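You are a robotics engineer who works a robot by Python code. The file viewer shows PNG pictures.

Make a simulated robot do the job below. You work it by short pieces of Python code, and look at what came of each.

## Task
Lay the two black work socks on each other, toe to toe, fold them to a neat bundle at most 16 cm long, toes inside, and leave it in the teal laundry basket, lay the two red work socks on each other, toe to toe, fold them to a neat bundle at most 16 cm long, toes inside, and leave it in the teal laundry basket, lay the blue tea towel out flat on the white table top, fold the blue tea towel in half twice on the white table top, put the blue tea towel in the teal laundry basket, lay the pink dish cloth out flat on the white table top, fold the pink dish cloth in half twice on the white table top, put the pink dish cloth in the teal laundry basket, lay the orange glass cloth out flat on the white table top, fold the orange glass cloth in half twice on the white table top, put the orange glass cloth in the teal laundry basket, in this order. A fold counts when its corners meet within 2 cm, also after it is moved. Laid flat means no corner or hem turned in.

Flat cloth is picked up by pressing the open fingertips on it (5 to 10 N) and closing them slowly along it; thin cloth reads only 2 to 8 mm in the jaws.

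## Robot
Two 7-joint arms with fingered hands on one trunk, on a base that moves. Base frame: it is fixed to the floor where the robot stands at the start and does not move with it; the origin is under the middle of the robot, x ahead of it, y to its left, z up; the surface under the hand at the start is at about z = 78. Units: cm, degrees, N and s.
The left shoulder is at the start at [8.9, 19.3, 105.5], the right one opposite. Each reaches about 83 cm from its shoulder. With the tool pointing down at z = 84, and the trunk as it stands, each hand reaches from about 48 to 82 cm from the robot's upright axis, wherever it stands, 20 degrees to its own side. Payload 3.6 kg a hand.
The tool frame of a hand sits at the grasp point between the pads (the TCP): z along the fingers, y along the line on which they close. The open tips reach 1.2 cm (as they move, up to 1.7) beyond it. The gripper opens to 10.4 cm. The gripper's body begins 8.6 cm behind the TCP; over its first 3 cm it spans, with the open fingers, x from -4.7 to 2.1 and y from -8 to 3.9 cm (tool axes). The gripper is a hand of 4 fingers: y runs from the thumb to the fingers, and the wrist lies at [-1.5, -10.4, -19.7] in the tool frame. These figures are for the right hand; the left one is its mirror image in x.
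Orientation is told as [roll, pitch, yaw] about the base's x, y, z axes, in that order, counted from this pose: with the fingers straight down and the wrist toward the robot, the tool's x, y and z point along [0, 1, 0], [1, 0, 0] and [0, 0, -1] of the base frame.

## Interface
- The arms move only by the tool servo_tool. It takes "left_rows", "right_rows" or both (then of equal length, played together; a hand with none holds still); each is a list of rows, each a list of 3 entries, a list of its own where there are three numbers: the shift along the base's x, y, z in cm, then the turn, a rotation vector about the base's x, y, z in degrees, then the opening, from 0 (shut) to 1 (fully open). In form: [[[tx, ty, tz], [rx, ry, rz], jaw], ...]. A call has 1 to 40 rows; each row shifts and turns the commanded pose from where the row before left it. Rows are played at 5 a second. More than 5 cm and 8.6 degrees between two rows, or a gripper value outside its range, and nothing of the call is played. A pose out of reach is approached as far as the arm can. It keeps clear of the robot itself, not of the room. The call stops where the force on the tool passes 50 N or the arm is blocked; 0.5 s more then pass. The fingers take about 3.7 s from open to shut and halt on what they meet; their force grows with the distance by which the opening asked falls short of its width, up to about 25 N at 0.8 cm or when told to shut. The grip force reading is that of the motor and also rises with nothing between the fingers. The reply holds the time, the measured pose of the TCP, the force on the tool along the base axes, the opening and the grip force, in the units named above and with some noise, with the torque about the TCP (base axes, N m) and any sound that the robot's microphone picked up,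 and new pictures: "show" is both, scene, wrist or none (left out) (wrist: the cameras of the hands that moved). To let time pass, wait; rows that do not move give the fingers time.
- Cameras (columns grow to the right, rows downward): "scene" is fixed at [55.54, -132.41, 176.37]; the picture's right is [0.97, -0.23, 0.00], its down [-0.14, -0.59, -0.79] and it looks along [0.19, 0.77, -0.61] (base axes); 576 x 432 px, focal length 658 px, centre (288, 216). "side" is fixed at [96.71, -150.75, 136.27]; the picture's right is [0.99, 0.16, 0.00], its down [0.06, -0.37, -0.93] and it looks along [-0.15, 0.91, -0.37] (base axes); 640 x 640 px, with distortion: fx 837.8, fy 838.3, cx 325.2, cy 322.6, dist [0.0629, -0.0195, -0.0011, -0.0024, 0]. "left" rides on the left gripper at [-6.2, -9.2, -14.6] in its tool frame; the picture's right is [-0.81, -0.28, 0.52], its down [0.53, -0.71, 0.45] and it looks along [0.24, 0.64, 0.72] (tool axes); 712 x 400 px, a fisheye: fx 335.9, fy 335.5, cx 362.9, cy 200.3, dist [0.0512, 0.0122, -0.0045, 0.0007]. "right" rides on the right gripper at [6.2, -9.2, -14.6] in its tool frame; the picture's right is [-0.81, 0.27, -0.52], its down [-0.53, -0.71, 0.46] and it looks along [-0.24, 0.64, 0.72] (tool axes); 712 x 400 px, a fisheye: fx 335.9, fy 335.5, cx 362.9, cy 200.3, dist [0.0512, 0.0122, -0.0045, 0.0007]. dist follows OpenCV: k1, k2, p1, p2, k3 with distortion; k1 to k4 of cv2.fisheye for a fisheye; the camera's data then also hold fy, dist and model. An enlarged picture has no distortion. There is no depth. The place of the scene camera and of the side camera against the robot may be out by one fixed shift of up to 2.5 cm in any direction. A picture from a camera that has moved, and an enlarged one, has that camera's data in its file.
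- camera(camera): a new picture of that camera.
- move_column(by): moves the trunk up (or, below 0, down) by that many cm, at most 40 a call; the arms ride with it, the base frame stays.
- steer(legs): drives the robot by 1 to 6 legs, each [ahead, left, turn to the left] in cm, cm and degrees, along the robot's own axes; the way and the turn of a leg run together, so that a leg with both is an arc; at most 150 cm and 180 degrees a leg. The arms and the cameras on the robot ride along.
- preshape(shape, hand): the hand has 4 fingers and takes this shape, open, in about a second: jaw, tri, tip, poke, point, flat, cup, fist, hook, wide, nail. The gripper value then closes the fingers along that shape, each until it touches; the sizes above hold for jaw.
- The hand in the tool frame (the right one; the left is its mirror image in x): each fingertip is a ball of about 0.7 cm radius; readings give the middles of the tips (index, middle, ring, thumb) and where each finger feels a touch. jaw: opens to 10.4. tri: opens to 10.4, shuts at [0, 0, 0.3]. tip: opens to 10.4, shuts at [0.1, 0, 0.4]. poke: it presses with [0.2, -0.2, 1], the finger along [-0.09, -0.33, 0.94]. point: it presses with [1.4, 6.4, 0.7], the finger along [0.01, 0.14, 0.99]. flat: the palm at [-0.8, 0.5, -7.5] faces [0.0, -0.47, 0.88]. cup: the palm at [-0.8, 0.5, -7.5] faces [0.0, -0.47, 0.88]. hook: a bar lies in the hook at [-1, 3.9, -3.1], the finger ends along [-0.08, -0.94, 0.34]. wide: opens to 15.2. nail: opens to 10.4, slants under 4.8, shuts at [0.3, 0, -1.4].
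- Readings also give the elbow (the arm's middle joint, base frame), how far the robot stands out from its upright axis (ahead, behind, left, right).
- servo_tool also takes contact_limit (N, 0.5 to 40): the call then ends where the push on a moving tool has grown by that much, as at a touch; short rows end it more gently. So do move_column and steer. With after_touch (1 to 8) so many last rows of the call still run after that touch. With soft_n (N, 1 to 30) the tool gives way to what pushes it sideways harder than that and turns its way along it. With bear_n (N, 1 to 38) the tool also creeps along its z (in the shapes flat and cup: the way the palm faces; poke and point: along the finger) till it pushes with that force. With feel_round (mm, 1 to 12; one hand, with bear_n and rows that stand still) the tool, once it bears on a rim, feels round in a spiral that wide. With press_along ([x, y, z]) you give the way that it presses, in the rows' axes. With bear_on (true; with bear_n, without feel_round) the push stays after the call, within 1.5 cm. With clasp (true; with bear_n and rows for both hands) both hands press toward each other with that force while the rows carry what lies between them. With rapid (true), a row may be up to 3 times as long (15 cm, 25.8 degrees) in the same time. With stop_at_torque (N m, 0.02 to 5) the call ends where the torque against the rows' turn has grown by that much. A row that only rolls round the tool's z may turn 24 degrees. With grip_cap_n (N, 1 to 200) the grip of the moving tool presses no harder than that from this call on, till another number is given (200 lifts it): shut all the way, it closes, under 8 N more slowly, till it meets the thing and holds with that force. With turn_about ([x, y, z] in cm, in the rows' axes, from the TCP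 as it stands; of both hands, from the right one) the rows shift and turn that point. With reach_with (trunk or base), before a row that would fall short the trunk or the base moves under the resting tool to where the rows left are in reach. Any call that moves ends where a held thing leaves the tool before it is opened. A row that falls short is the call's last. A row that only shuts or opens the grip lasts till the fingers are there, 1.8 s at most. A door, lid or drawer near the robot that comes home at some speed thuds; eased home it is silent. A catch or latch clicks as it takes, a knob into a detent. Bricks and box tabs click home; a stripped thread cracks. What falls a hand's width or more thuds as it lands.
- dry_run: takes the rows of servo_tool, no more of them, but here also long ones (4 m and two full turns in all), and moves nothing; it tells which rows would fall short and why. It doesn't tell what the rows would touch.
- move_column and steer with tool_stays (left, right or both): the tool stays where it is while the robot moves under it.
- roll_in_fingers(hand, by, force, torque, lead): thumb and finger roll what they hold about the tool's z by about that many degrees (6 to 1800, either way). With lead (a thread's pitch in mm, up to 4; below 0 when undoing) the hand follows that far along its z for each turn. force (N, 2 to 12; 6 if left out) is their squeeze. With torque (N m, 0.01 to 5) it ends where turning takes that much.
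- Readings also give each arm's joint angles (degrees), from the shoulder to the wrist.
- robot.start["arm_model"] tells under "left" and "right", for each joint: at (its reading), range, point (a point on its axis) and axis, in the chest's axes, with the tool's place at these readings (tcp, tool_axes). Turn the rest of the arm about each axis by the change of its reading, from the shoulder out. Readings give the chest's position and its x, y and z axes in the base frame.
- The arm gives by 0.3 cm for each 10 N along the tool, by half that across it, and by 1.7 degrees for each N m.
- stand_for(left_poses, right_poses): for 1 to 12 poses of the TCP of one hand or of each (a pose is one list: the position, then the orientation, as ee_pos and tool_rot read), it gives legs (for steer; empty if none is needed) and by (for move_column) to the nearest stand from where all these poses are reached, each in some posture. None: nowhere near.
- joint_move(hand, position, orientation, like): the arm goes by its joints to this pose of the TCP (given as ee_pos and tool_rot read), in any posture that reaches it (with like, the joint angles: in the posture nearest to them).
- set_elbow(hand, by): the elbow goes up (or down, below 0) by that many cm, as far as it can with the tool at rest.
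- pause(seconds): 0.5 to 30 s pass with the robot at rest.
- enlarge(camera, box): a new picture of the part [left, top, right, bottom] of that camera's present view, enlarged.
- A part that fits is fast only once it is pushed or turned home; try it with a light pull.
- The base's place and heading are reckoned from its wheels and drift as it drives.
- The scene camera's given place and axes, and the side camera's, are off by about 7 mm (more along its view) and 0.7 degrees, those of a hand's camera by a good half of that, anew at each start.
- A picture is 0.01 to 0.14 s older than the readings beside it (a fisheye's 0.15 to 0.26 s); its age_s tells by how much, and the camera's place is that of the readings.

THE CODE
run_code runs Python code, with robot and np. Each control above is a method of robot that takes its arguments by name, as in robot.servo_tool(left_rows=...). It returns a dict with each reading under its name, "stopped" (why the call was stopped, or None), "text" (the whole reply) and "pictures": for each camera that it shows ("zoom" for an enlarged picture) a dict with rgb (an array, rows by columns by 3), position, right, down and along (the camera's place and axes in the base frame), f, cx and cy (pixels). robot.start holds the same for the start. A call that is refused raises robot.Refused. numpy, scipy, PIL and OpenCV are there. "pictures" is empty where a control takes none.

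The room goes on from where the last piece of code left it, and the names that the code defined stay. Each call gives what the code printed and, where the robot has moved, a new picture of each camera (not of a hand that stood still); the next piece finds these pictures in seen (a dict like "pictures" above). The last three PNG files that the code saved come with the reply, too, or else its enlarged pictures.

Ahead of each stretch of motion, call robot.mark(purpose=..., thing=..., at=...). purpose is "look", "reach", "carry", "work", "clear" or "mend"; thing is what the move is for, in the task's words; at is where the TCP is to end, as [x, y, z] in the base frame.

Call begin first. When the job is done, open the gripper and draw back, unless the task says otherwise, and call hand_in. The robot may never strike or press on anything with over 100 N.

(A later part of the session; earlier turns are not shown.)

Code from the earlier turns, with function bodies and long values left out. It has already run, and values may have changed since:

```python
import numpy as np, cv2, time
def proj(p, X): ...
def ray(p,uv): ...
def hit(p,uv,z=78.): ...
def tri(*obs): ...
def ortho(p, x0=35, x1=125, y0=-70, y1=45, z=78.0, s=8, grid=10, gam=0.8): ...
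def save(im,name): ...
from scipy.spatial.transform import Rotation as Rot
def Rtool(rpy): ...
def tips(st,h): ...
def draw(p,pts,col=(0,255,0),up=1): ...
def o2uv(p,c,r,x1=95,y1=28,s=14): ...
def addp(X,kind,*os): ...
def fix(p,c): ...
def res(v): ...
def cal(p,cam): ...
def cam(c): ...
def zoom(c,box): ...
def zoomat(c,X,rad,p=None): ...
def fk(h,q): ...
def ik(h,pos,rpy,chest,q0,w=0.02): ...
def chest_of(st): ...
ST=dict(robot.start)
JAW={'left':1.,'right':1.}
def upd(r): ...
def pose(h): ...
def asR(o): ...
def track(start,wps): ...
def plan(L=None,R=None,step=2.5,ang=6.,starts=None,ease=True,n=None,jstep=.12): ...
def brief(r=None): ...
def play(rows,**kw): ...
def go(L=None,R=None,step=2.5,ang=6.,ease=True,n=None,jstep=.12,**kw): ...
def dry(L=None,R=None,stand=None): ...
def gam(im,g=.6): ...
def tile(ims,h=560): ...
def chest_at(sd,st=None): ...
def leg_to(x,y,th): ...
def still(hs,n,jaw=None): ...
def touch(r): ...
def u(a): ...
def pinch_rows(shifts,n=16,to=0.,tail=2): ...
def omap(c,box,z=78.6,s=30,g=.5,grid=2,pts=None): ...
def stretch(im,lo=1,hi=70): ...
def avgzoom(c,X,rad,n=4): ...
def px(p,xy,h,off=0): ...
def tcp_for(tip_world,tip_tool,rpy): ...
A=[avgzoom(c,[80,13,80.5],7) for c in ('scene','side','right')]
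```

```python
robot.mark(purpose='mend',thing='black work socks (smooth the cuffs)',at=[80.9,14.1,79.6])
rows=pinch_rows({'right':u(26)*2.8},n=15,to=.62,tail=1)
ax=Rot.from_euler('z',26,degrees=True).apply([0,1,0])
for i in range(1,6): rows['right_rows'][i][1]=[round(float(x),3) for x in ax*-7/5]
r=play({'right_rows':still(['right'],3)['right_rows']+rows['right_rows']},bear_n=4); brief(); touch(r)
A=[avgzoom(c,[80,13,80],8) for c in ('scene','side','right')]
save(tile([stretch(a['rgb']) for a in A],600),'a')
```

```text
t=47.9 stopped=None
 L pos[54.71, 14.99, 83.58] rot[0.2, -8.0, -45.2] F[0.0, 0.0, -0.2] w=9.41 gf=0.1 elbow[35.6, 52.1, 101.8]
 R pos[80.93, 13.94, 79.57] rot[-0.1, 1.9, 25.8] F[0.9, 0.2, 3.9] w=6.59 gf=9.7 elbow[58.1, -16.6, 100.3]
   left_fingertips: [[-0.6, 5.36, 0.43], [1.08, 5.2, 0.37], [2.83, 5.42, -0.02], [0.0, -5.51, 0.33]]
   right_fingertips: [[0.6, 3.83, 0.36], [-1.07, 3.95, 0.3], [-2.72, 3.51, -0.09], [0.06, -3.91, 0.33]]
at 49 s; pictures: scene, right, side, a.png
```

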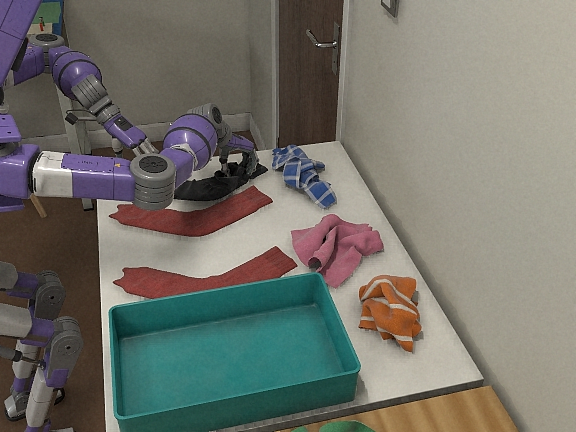

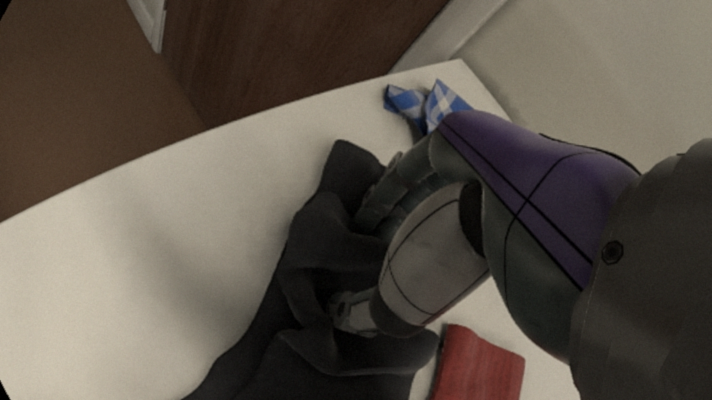

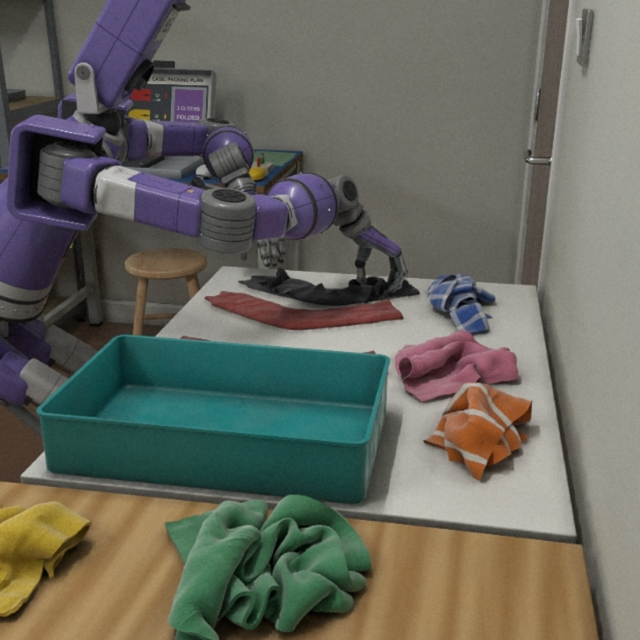

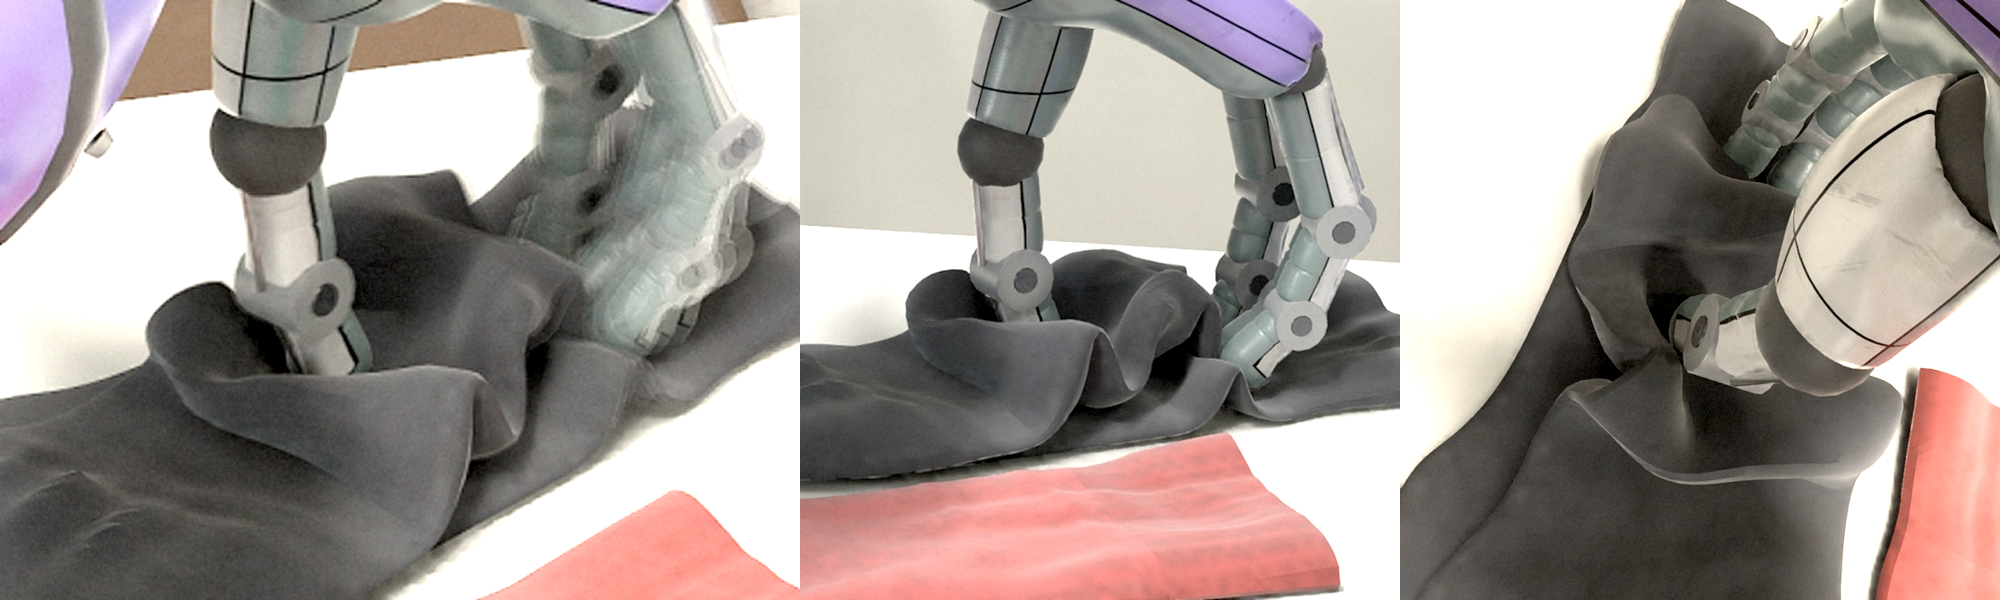

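```python
r=robot.camera(camera='scene'); print(r['text'])
A=[avgzoom(c,[68,11,80],24) for c in ('scene','side')]
save(tile([stretch(a['rgb'],1,90) for a in A],700),'a')
save(tile([omap('left',(44,68,2,24)),omap('right',(68,92,2,24))],720),'b')
```

```text
taken
at 49 s; pictures: a.png, b.png
```

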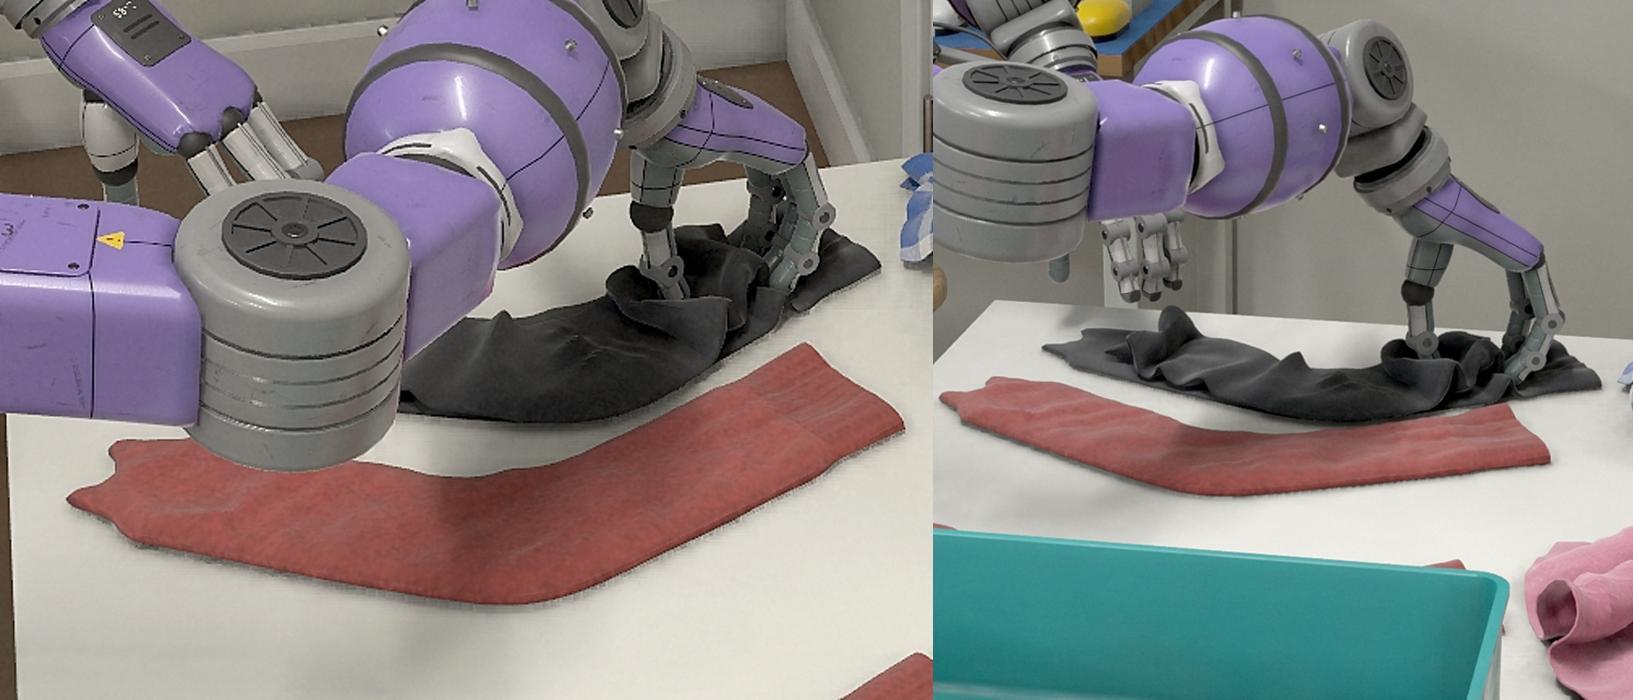

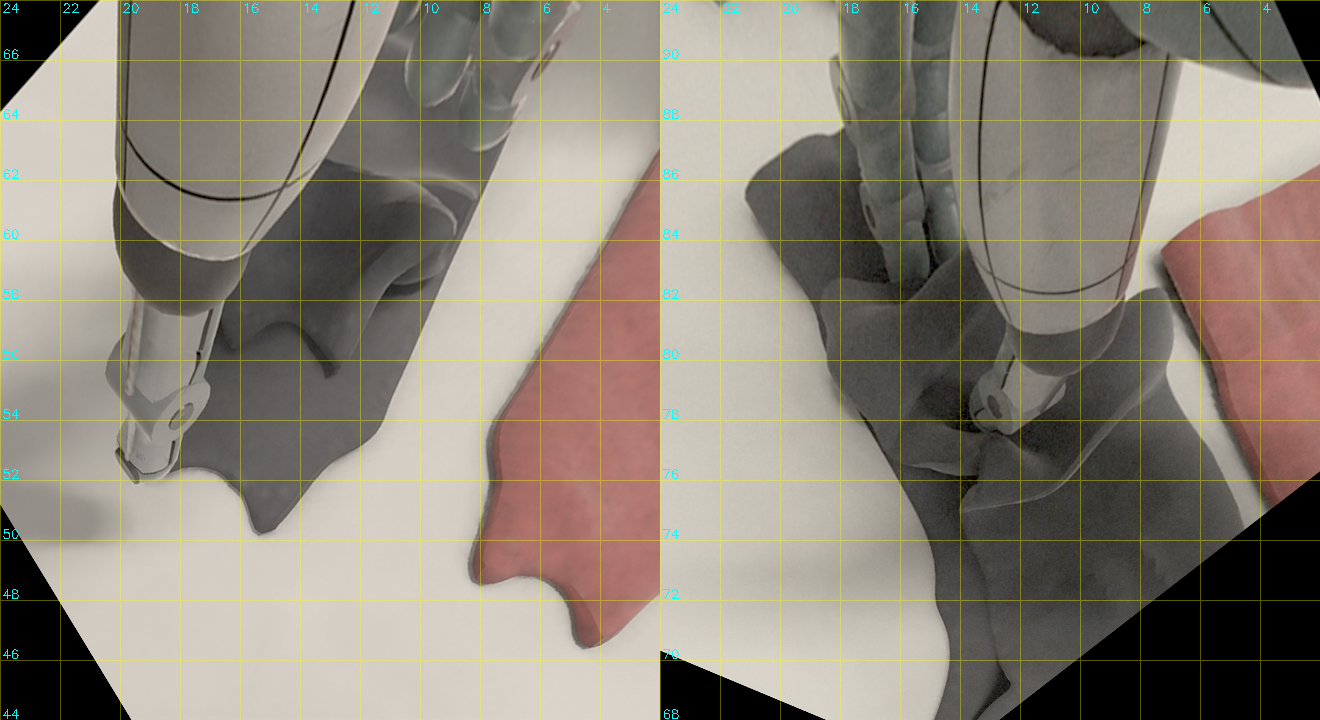

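```python
robot.mark(purpose='mend',thing='black work sock (cuff)',at=[83,14,87])
r=go(R=[([81,14,81.5],None,.72),([83,14,87],[0,5,26],.72)],step=1.8); touch(r)
A=[avgzoom(c,[81,13,80],8.5) for c in ('scene','side','right')]
save(tile([stretch(a['rgb']) for a in A[:2]],700),'a'); save(stretch(A[2]['rgb']),'b')
```

```text
t=50.8 stopped=None
 L pos[54.73, 14.98, 83.57] rot[0.2, -8.0, -45.2] F[0.0, 0.1, -0.1] w=9.41 gf=0.0 elbow[35.6, 52.1, 101.8]
 R pos[82.87, 14.05, 86.81] rot[0.3, 5.4, 26.3] F[0.3, 0.2, -0.3] w=7.6 gf=0.1 elbow[58.9, -14.3, 103.8]
   left_fingertips: [[-0.6, 5.36, 0.43], [1.08, 5.2, 0.37], [2.83, 5.42, -0.02], [0.0, -5.51, 0.33]]
   right_fingertips: [[0.56, 4.43, 0.41], [-1.11, 4.45, 0.47], [-2.68, 4.48, 0.05], [-0.02, -4.58, 0.31]]
at 51 s; pictures: scene, right, side, a.png, b.png
```

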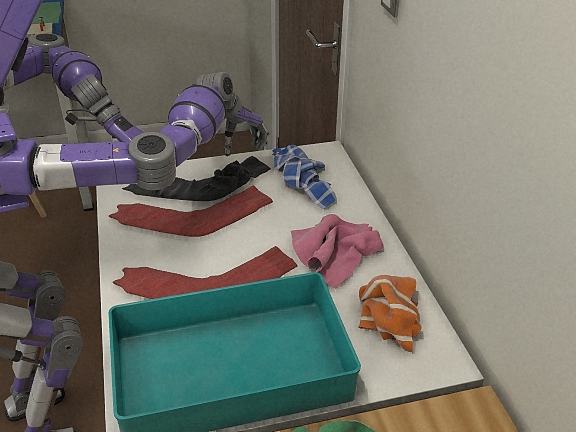

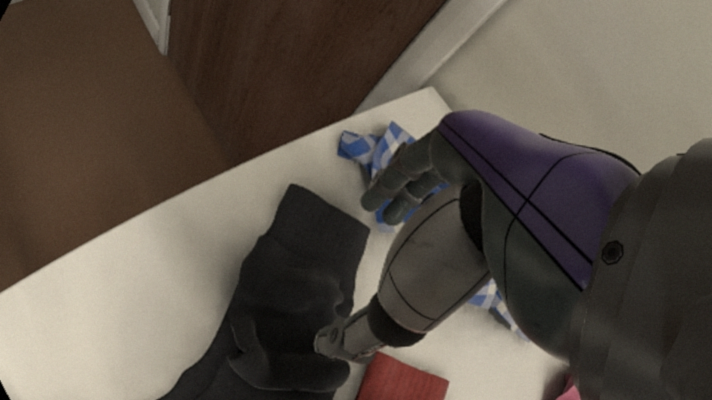

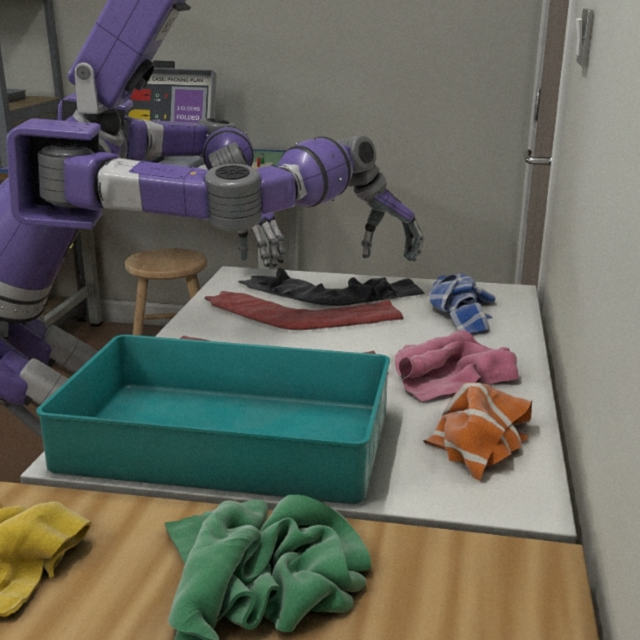

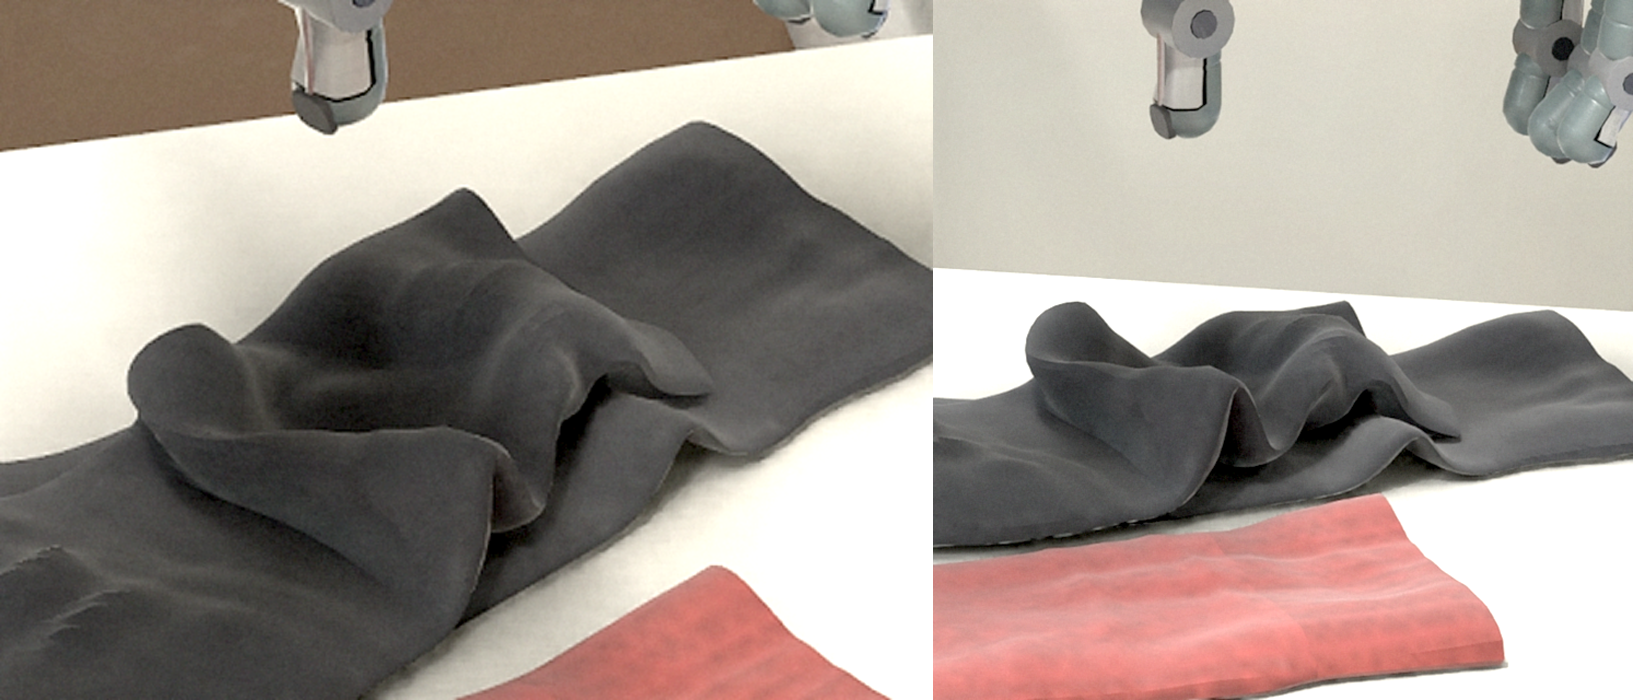

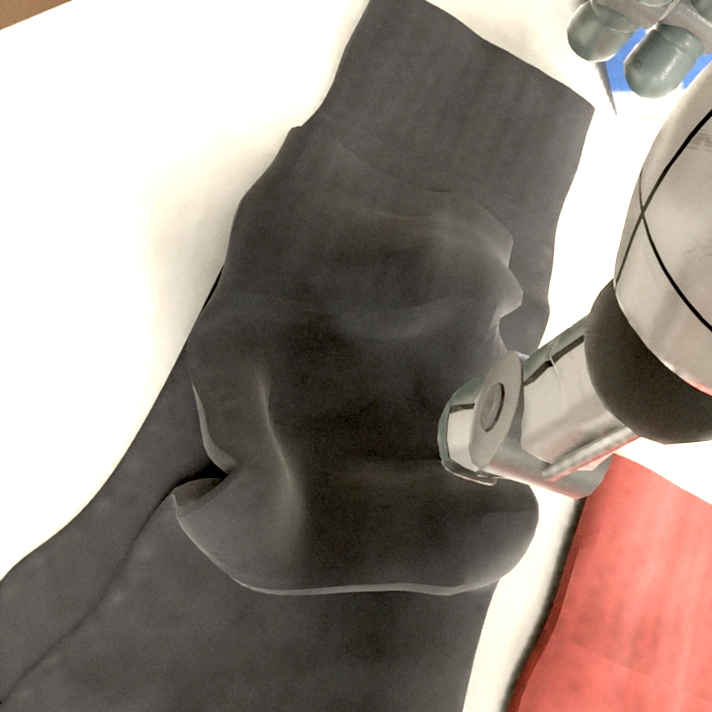

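```python
print('L corner',tri((A[0],px(A[0],(465,189),700)),(A[1],px(A[1],(1345,303),700,933)),(A[2],(297,128))))
print('R corner',tri((A[0],px(A[0],(708,393),700)),(A[1],px(A[1],(1458,437),700,933))))
print('low L',tri((A[0],px(A[0],(695,122),700)),(A[1],px(A[1],(1545,311),700,933))), 'low R',hit(A[2],(593,110),78.2))
print('edge mid',[hit(A[2],(400,178),z).round(1) for z in (79,80)])
# sphere model of each arm
def spheres(h,q,chest,tp=None,tR=None):
    cp,cR=chest; p,R,pts,_=fk(h,q); pts=pts@cR.T+cp; p=cR@p+cp; R=cR@R; m=1 if h=='right' else -1
    el,wr=pts[3],pts[5]; S=[(pts[1]*.5+el*.5,6,'upper'),(el,7,'elbow'),(el*.7+wr*.3,5.5,'fore'),(el*.38+wr*.62,7.5,'bulb'),(wr,6,'wrist')]
    for t_,r_,n_ in (((-1.5,-7,-15.3),5.2,'flange'),((-1.2,-2.5,-10.8),4.3,'palm'),((-1.1,2,-7.5),3.6,'knuckle'),((-1.1,4.8,-3),3,'fingers'),((0,-5,-4.5),2.3,'thumb'),((0,-5,-1),1.3,'thumbtip'),((6.8,-10,-15.5),2.7,'cam')):
        S.append((p+R@(np.array(t_)*[m,1,1]),r_,n_))
    return S
def clear(Lp=None,Rp=None,chest=None,qs=None,verbose=True):
    ch=chest or chest_of(ST); S={}; Q={}
    for h,P in (('left',Lp),('right',Rp)):
        q=np.array((qs or {}).get(h,ST[h+'_joint angles']),float); e=0
        if P is not None: q,e,_=ik(h,P[0],asR(P[1]),ch,q)
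        S[h]=spheres(h,q,ch); Q[h]=(q,e)
    d=min((round(float(np.linalg.norm(a[0]-b[0])-a[1]-b[1]),1),a[2],b[2]) for a in S['left'] for b in S['right'])
    low=min((round(float(a[0][2]-a[1]),1),h,a[2]) for h in S for a in S[h] if a[2] not in('fingers','thumbtip','thumb'))
    if verbose: print('gap',d,'lowest',low,'err',Q['left'][1],Q['right'][1])
    return d,Q
clear(([58.45,10.3,82.5],[0,-8,-45]),([80.3,13.6,82.5],[0,-32,26])); clear(([54.7,15,83.6],[0,-8,-45]),([80.3,13.6,82.5],[0,-32,26]))
save(tile([omap('left',(46,68,4,24),z=79),omap('right',(72,94,4,24),z=79.5)],720),'b')
```

```text
L corner (array([81.91, 19.31, 79.19]), [0.19, 0.13, 0.23])
R corner (array([85.33, 13.13, 78.14]), [0.05, 0.05])
low L (array([86.82, 21.06, 78.79]), [0.02, 0.02]) low R [90.5421028  14.83283066 78.2       ]
edge mid [array([83.3, 16.7, 79. ]), array([82.8, 16.7, 80. ])]
gap (-3.6, 'knuckle', 'cam') lowest (85.4, 'right', 'elbow') err 0.0 0.0
gap (-0.8, 'fingers', 'cam') lowest (85.4, 'right', 'elbow') err 0.0 0.0
at 51 s; pictures: b.png
```

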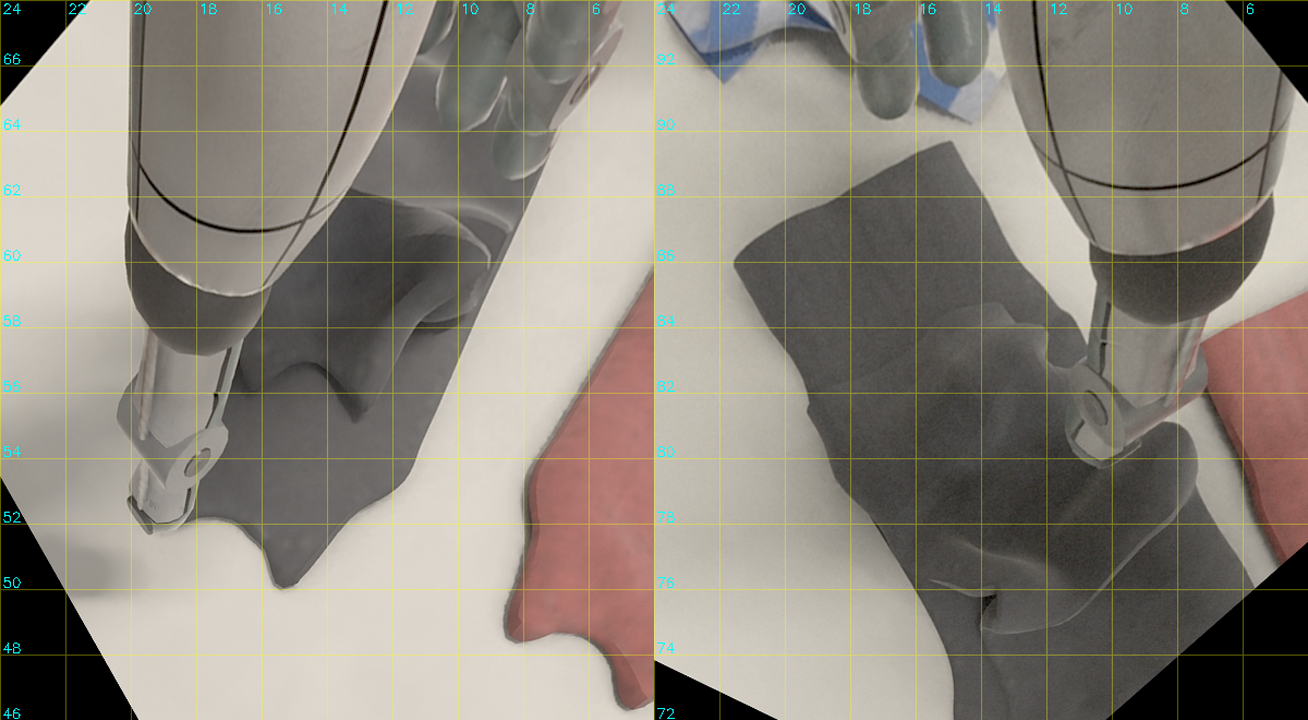

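```python
oL=[0,-8,-50]; oR=[0,12,22]; fi=[-.25,5.85,.35]; th=[0,-5.5,.33]
pL=tcp_for([57.8,14.3,79.3],th,oL); pR=tcp_for([82.1,15.6,79.3],fi,oR); dR=np.array([5.1,1.8,0]); dL=np.array([-4.4,2.5,0])
print(pL,pR)
for a,b in ((pL+[0,0,2],pR+[0,0,2]),(pL,pR),(pL,pR+dR),(pL+dL,pR+dR)): d,Q=clear((a,oL),(b,oR))
t=dry([(pL+[0,0,2.5],oL),(pL,),(pL,),(pL+dL,)],[(pR+[0,0,2.5],oR),(pR,),(pR+dR,),(pR+dR,)]); print(t)
```

```text
[61.27140486 10.16294079 80.39224052] [76.7683211  13.71549558 80.85863505]
gap (4.7, 'fingers', 'thumbtip') lowest (86.0, 'left', 'knuckle') err 0.0 0.0
gap (4.2, 'flange', 'cam') lowest (84.1, 'right', 'knuckle') err 0.0 0.0
gap (6.2, 'knuckle', 'bulb') lowest (84.1, 'right', 'knuckle') err 0.0 0.0
gap (9.1, 'knuckle', 'bulb') lowest (84.1, 'right', 'knuckle') err 0.0 0.0
every row is in reach
left fingertips at the last pose, as now bent (base frame): [[59.9, 8.2, 80.7], [61.1, 9.3, 80.7], [62.4, 10.4, 81.1], [53.4, 16.8, 79.3]]
right fingertips at the last pose, as now bent (base frame): [[85.6, 17.7, 79.6], [86.2, 16.1, 79.6], [87.0, 14.7, 79.9], [77.7, 13.8, 81.6]]
at 51 s; pictures: scene, side
```

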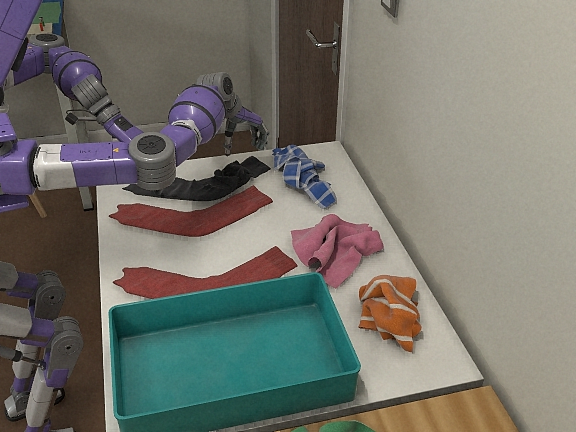

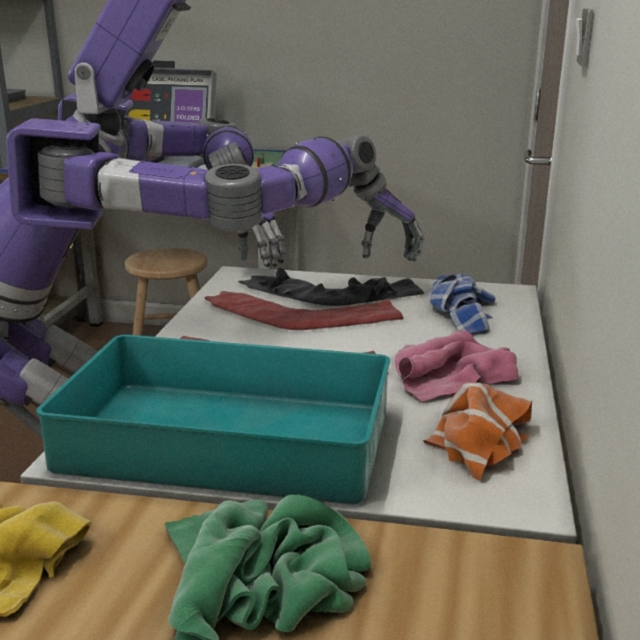

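```python
robot.mark(purpose='mend',thing='black work sock (stroke out cuff and toe)',at=list(pR.round(1)))
r=go(L=[(pL+[-.5,.5,3.2],oL),(pL+[0,0,.1],)],R=[(pR+[0,0,3.2],oR,1.),(pR+[0,0,.1],)],step=1.8)
r=play(still(['left'],5),bear_n=6,bear_on=True); brief()
A=[avgzoom(c,[81,13,80],8.5,2) for c in ('scene','side','right')]
save(tile([stretch(a['rgb']) for a in A],600),'a'); save(stretch(avgzoom('left',[57,14,79],7,2)['rgb']),'b')
```

```text
t=53.3 stopped=None
 L pos[61.27, 10.18, 80.48] rot[-0.1, -8.1, -49.6] F[0.0, 0.1, 0.2] w=9.41 gf=0.0 elbow[41.0, 47.0, 99.8]
 R pos[76.81, 13.71, 80.96] rot[-0.2, 12.3, 22.2] F[0.3, 0.0, -0.1] w=10.28 gf=0.1 elbow[58.5, -15.6, 101.4]
t=54.8 stopped=None
 L pos[61.37, 10.16, 79.94] rot[0.0, -7.7, -49.6] F[-0.6, 0.7, 4.7] w=9.13 gf=0.1 elbow[41.1, 46.9, 99.5]
 R pos[76.79, 13.73, 80.98] rot[-0.2, 12.3, 22.2] F[0.2, 0.2, 0.1] w=10.3 gf=0.1 elbow[58.5, -15.5, 101.4]
at 55 s; pictures: scene, right, left, side, a.png, b.png
```

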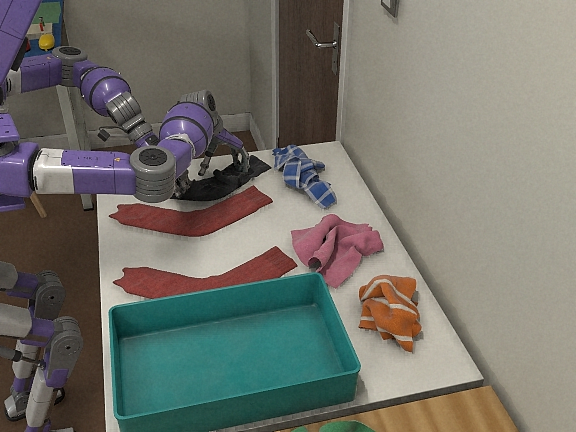

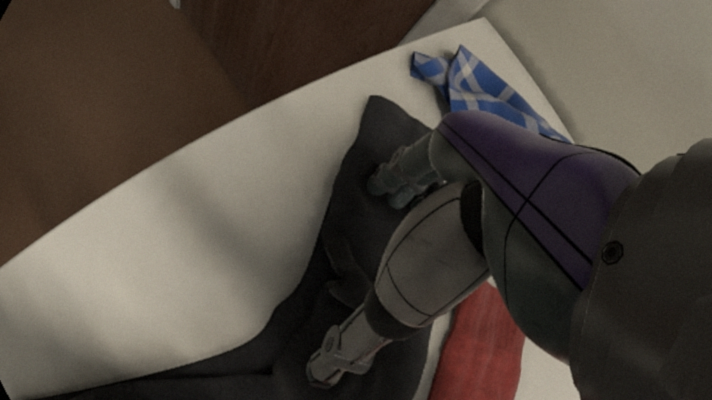

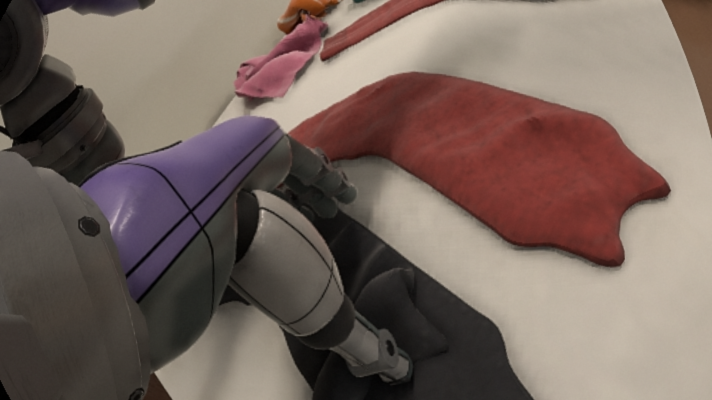

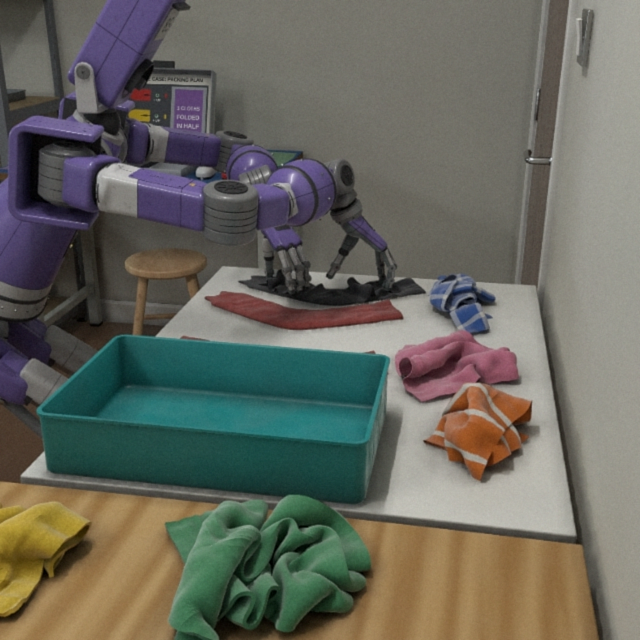

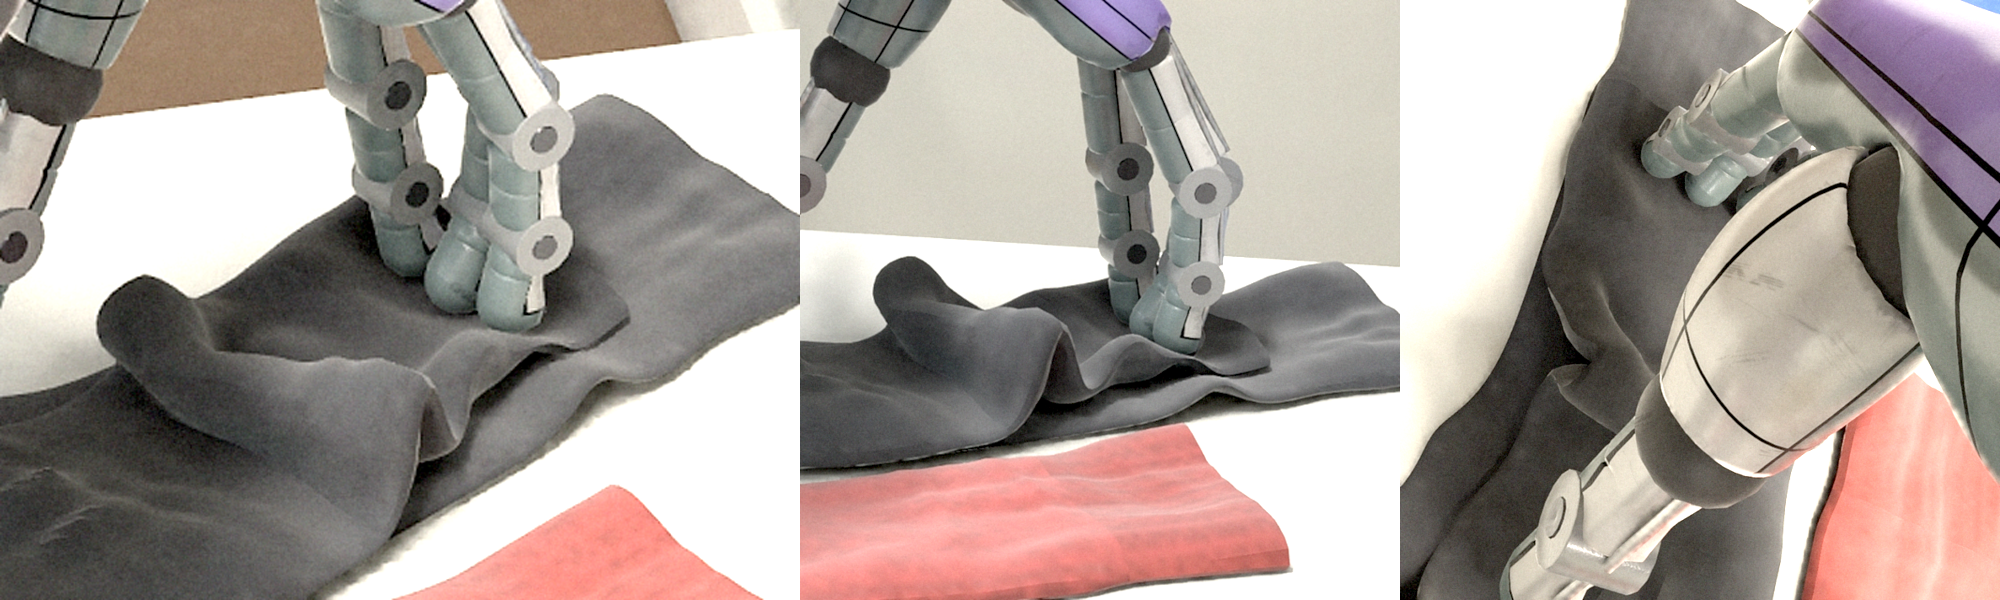

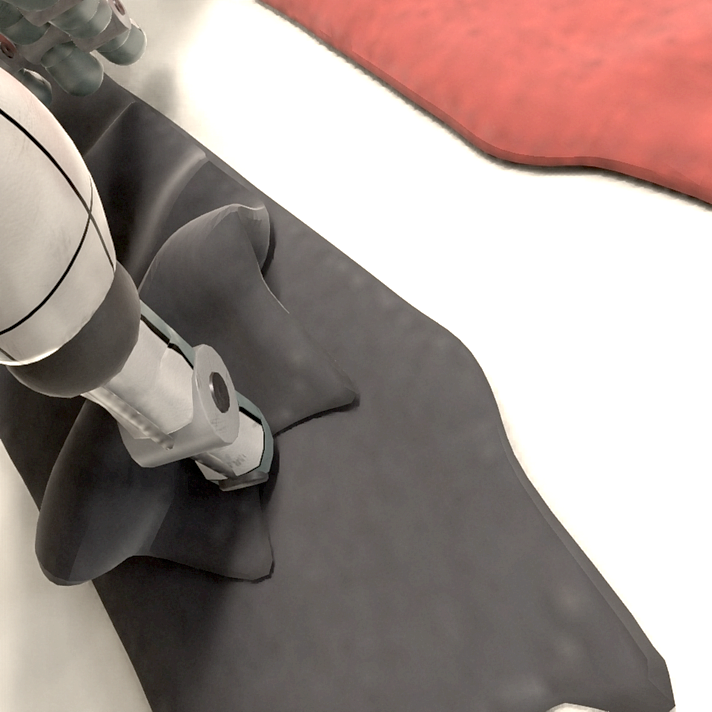

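```python
def slide_rows(h,d,n,pre=0):
    return {h+'_rows':[[[0,0,0],[0,0,0],JAW[h]]]*pre+[[[round(float(x),3) for x in np.array(d)/n],[0,0,0],JAW[h]]]*n}
r=play(slide_rows('right',[4.3,1.5,0],10,pre=4),bear_n=1.5); brief()
A=[avgzoom(c,[72,12,80],22,2) for c in ('scene','side')]
save(tile([stretch(a['rgb'],1,90) for a in A],700),'a'); save(tile([stretch(avgzoom('left',[57,14,79],8,2)['rgb']),stretch(avgzoom('right',[83,15,79],8,2)['rgb'])]),'b')
```

```text
t=58.1 stopped=None
 L pos[61.32, 10.13, 79.96] rot[0.1, -7.7, -49.7] F[0.3, 0.9, 5.6] w=9.13 gf=0.1 elbow[41.2, 46.8, 99.5]
 R pos[80.93, 15.23, 80.75] rot[-0.2, 12.0, 22.2] F[-2.2, -0.3, 4.3] w=10.28 gf=0.0 elbow[58.8, -11.7, 101.4]
at 58 s; pictures: scene, right, side, a.png, b.png
```

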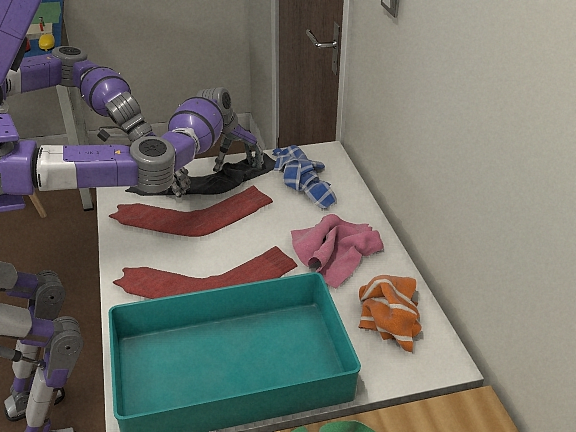

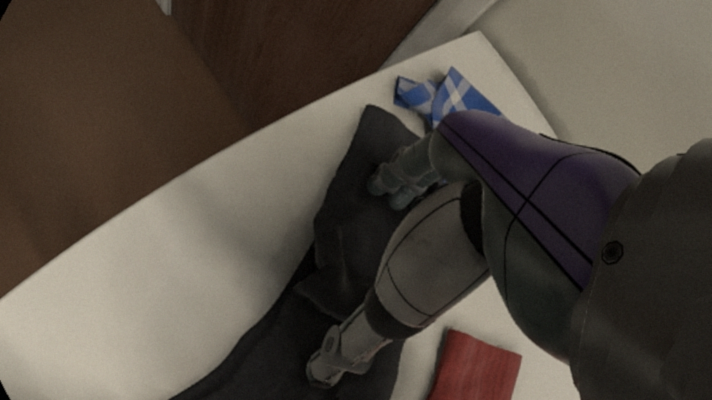

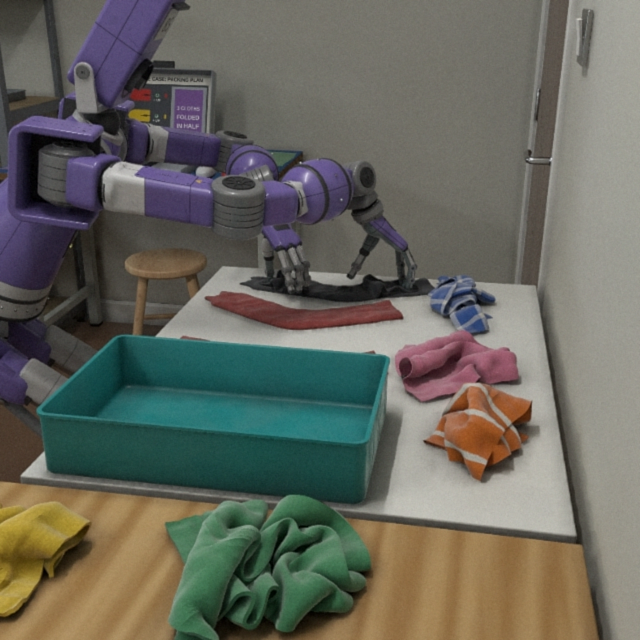

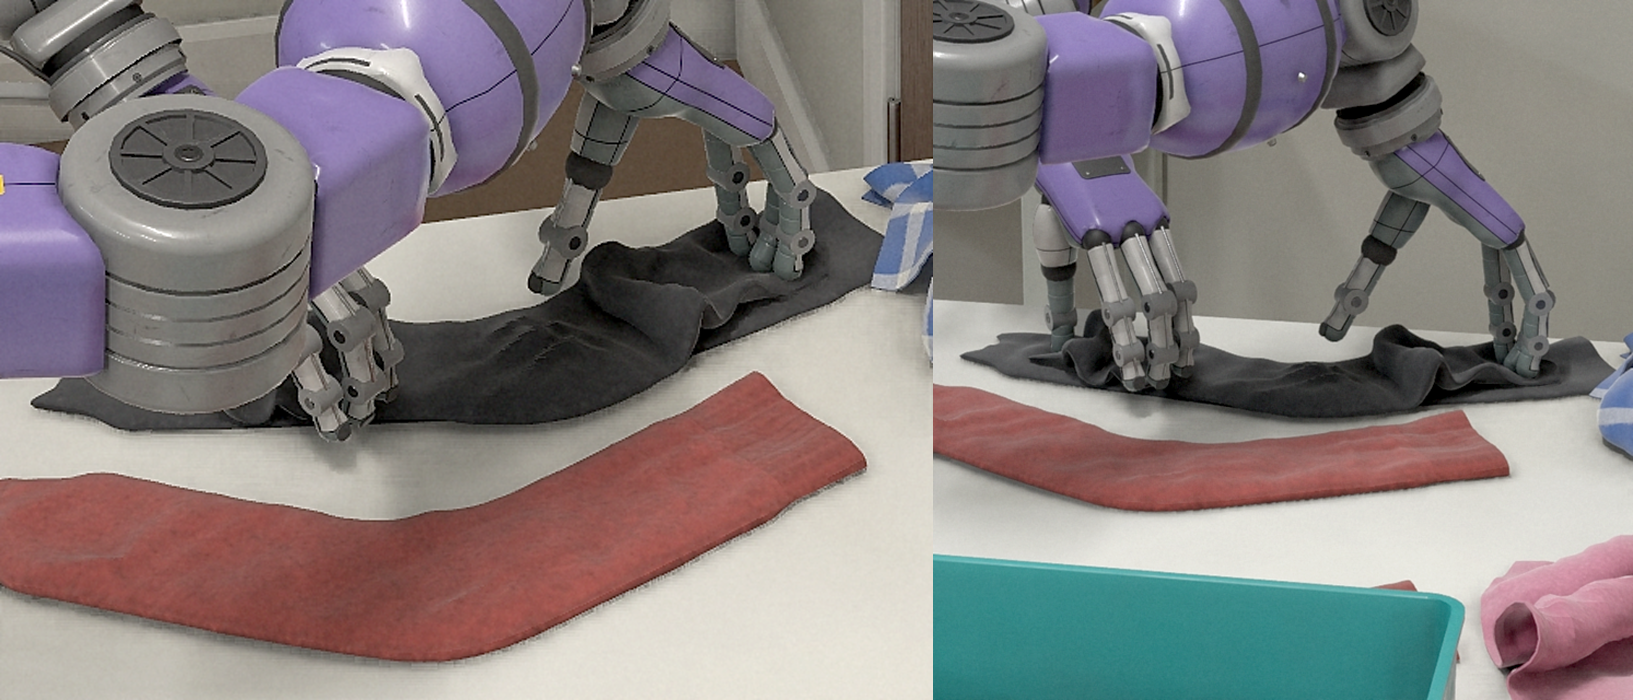

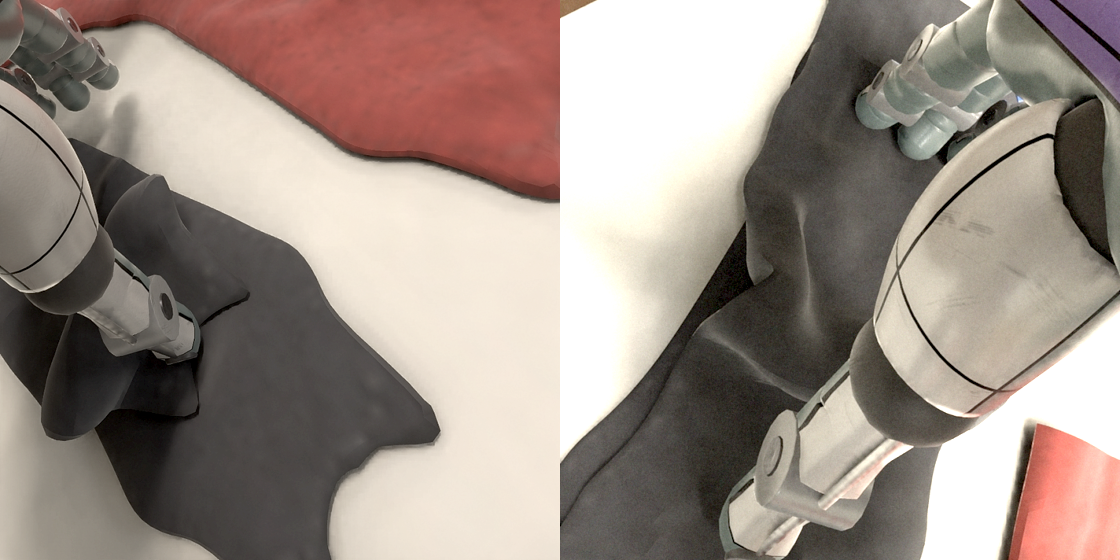

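```python
r=play(still(['right'],8),bear_n=1); brief()
A=[avgzoom(c,[86,15,80],10,2) for c in ('scene','side','right')]
save(tile([stretch(a['rgb']) for a in A],600),'a')
```

```text
t=60.2 stopped=None
 L pos[61.37, 10.16, 79.98] rot[0.1, -7.7, -49.7] F[0.7, 1.0, 6.7] w=9.22 gf=0.0 elbow[41.2, 46.9, 99.6]
 R pos[81.08, 15.21, 80.86] rot[-0.2, 12.2, 22.2] F[-0.1, 0.3, 0.8] w=10.3 gf=0.0 elbow[58.8, -11.6, 101.5]
at 60 s; pictures: scene, side, a.png
```

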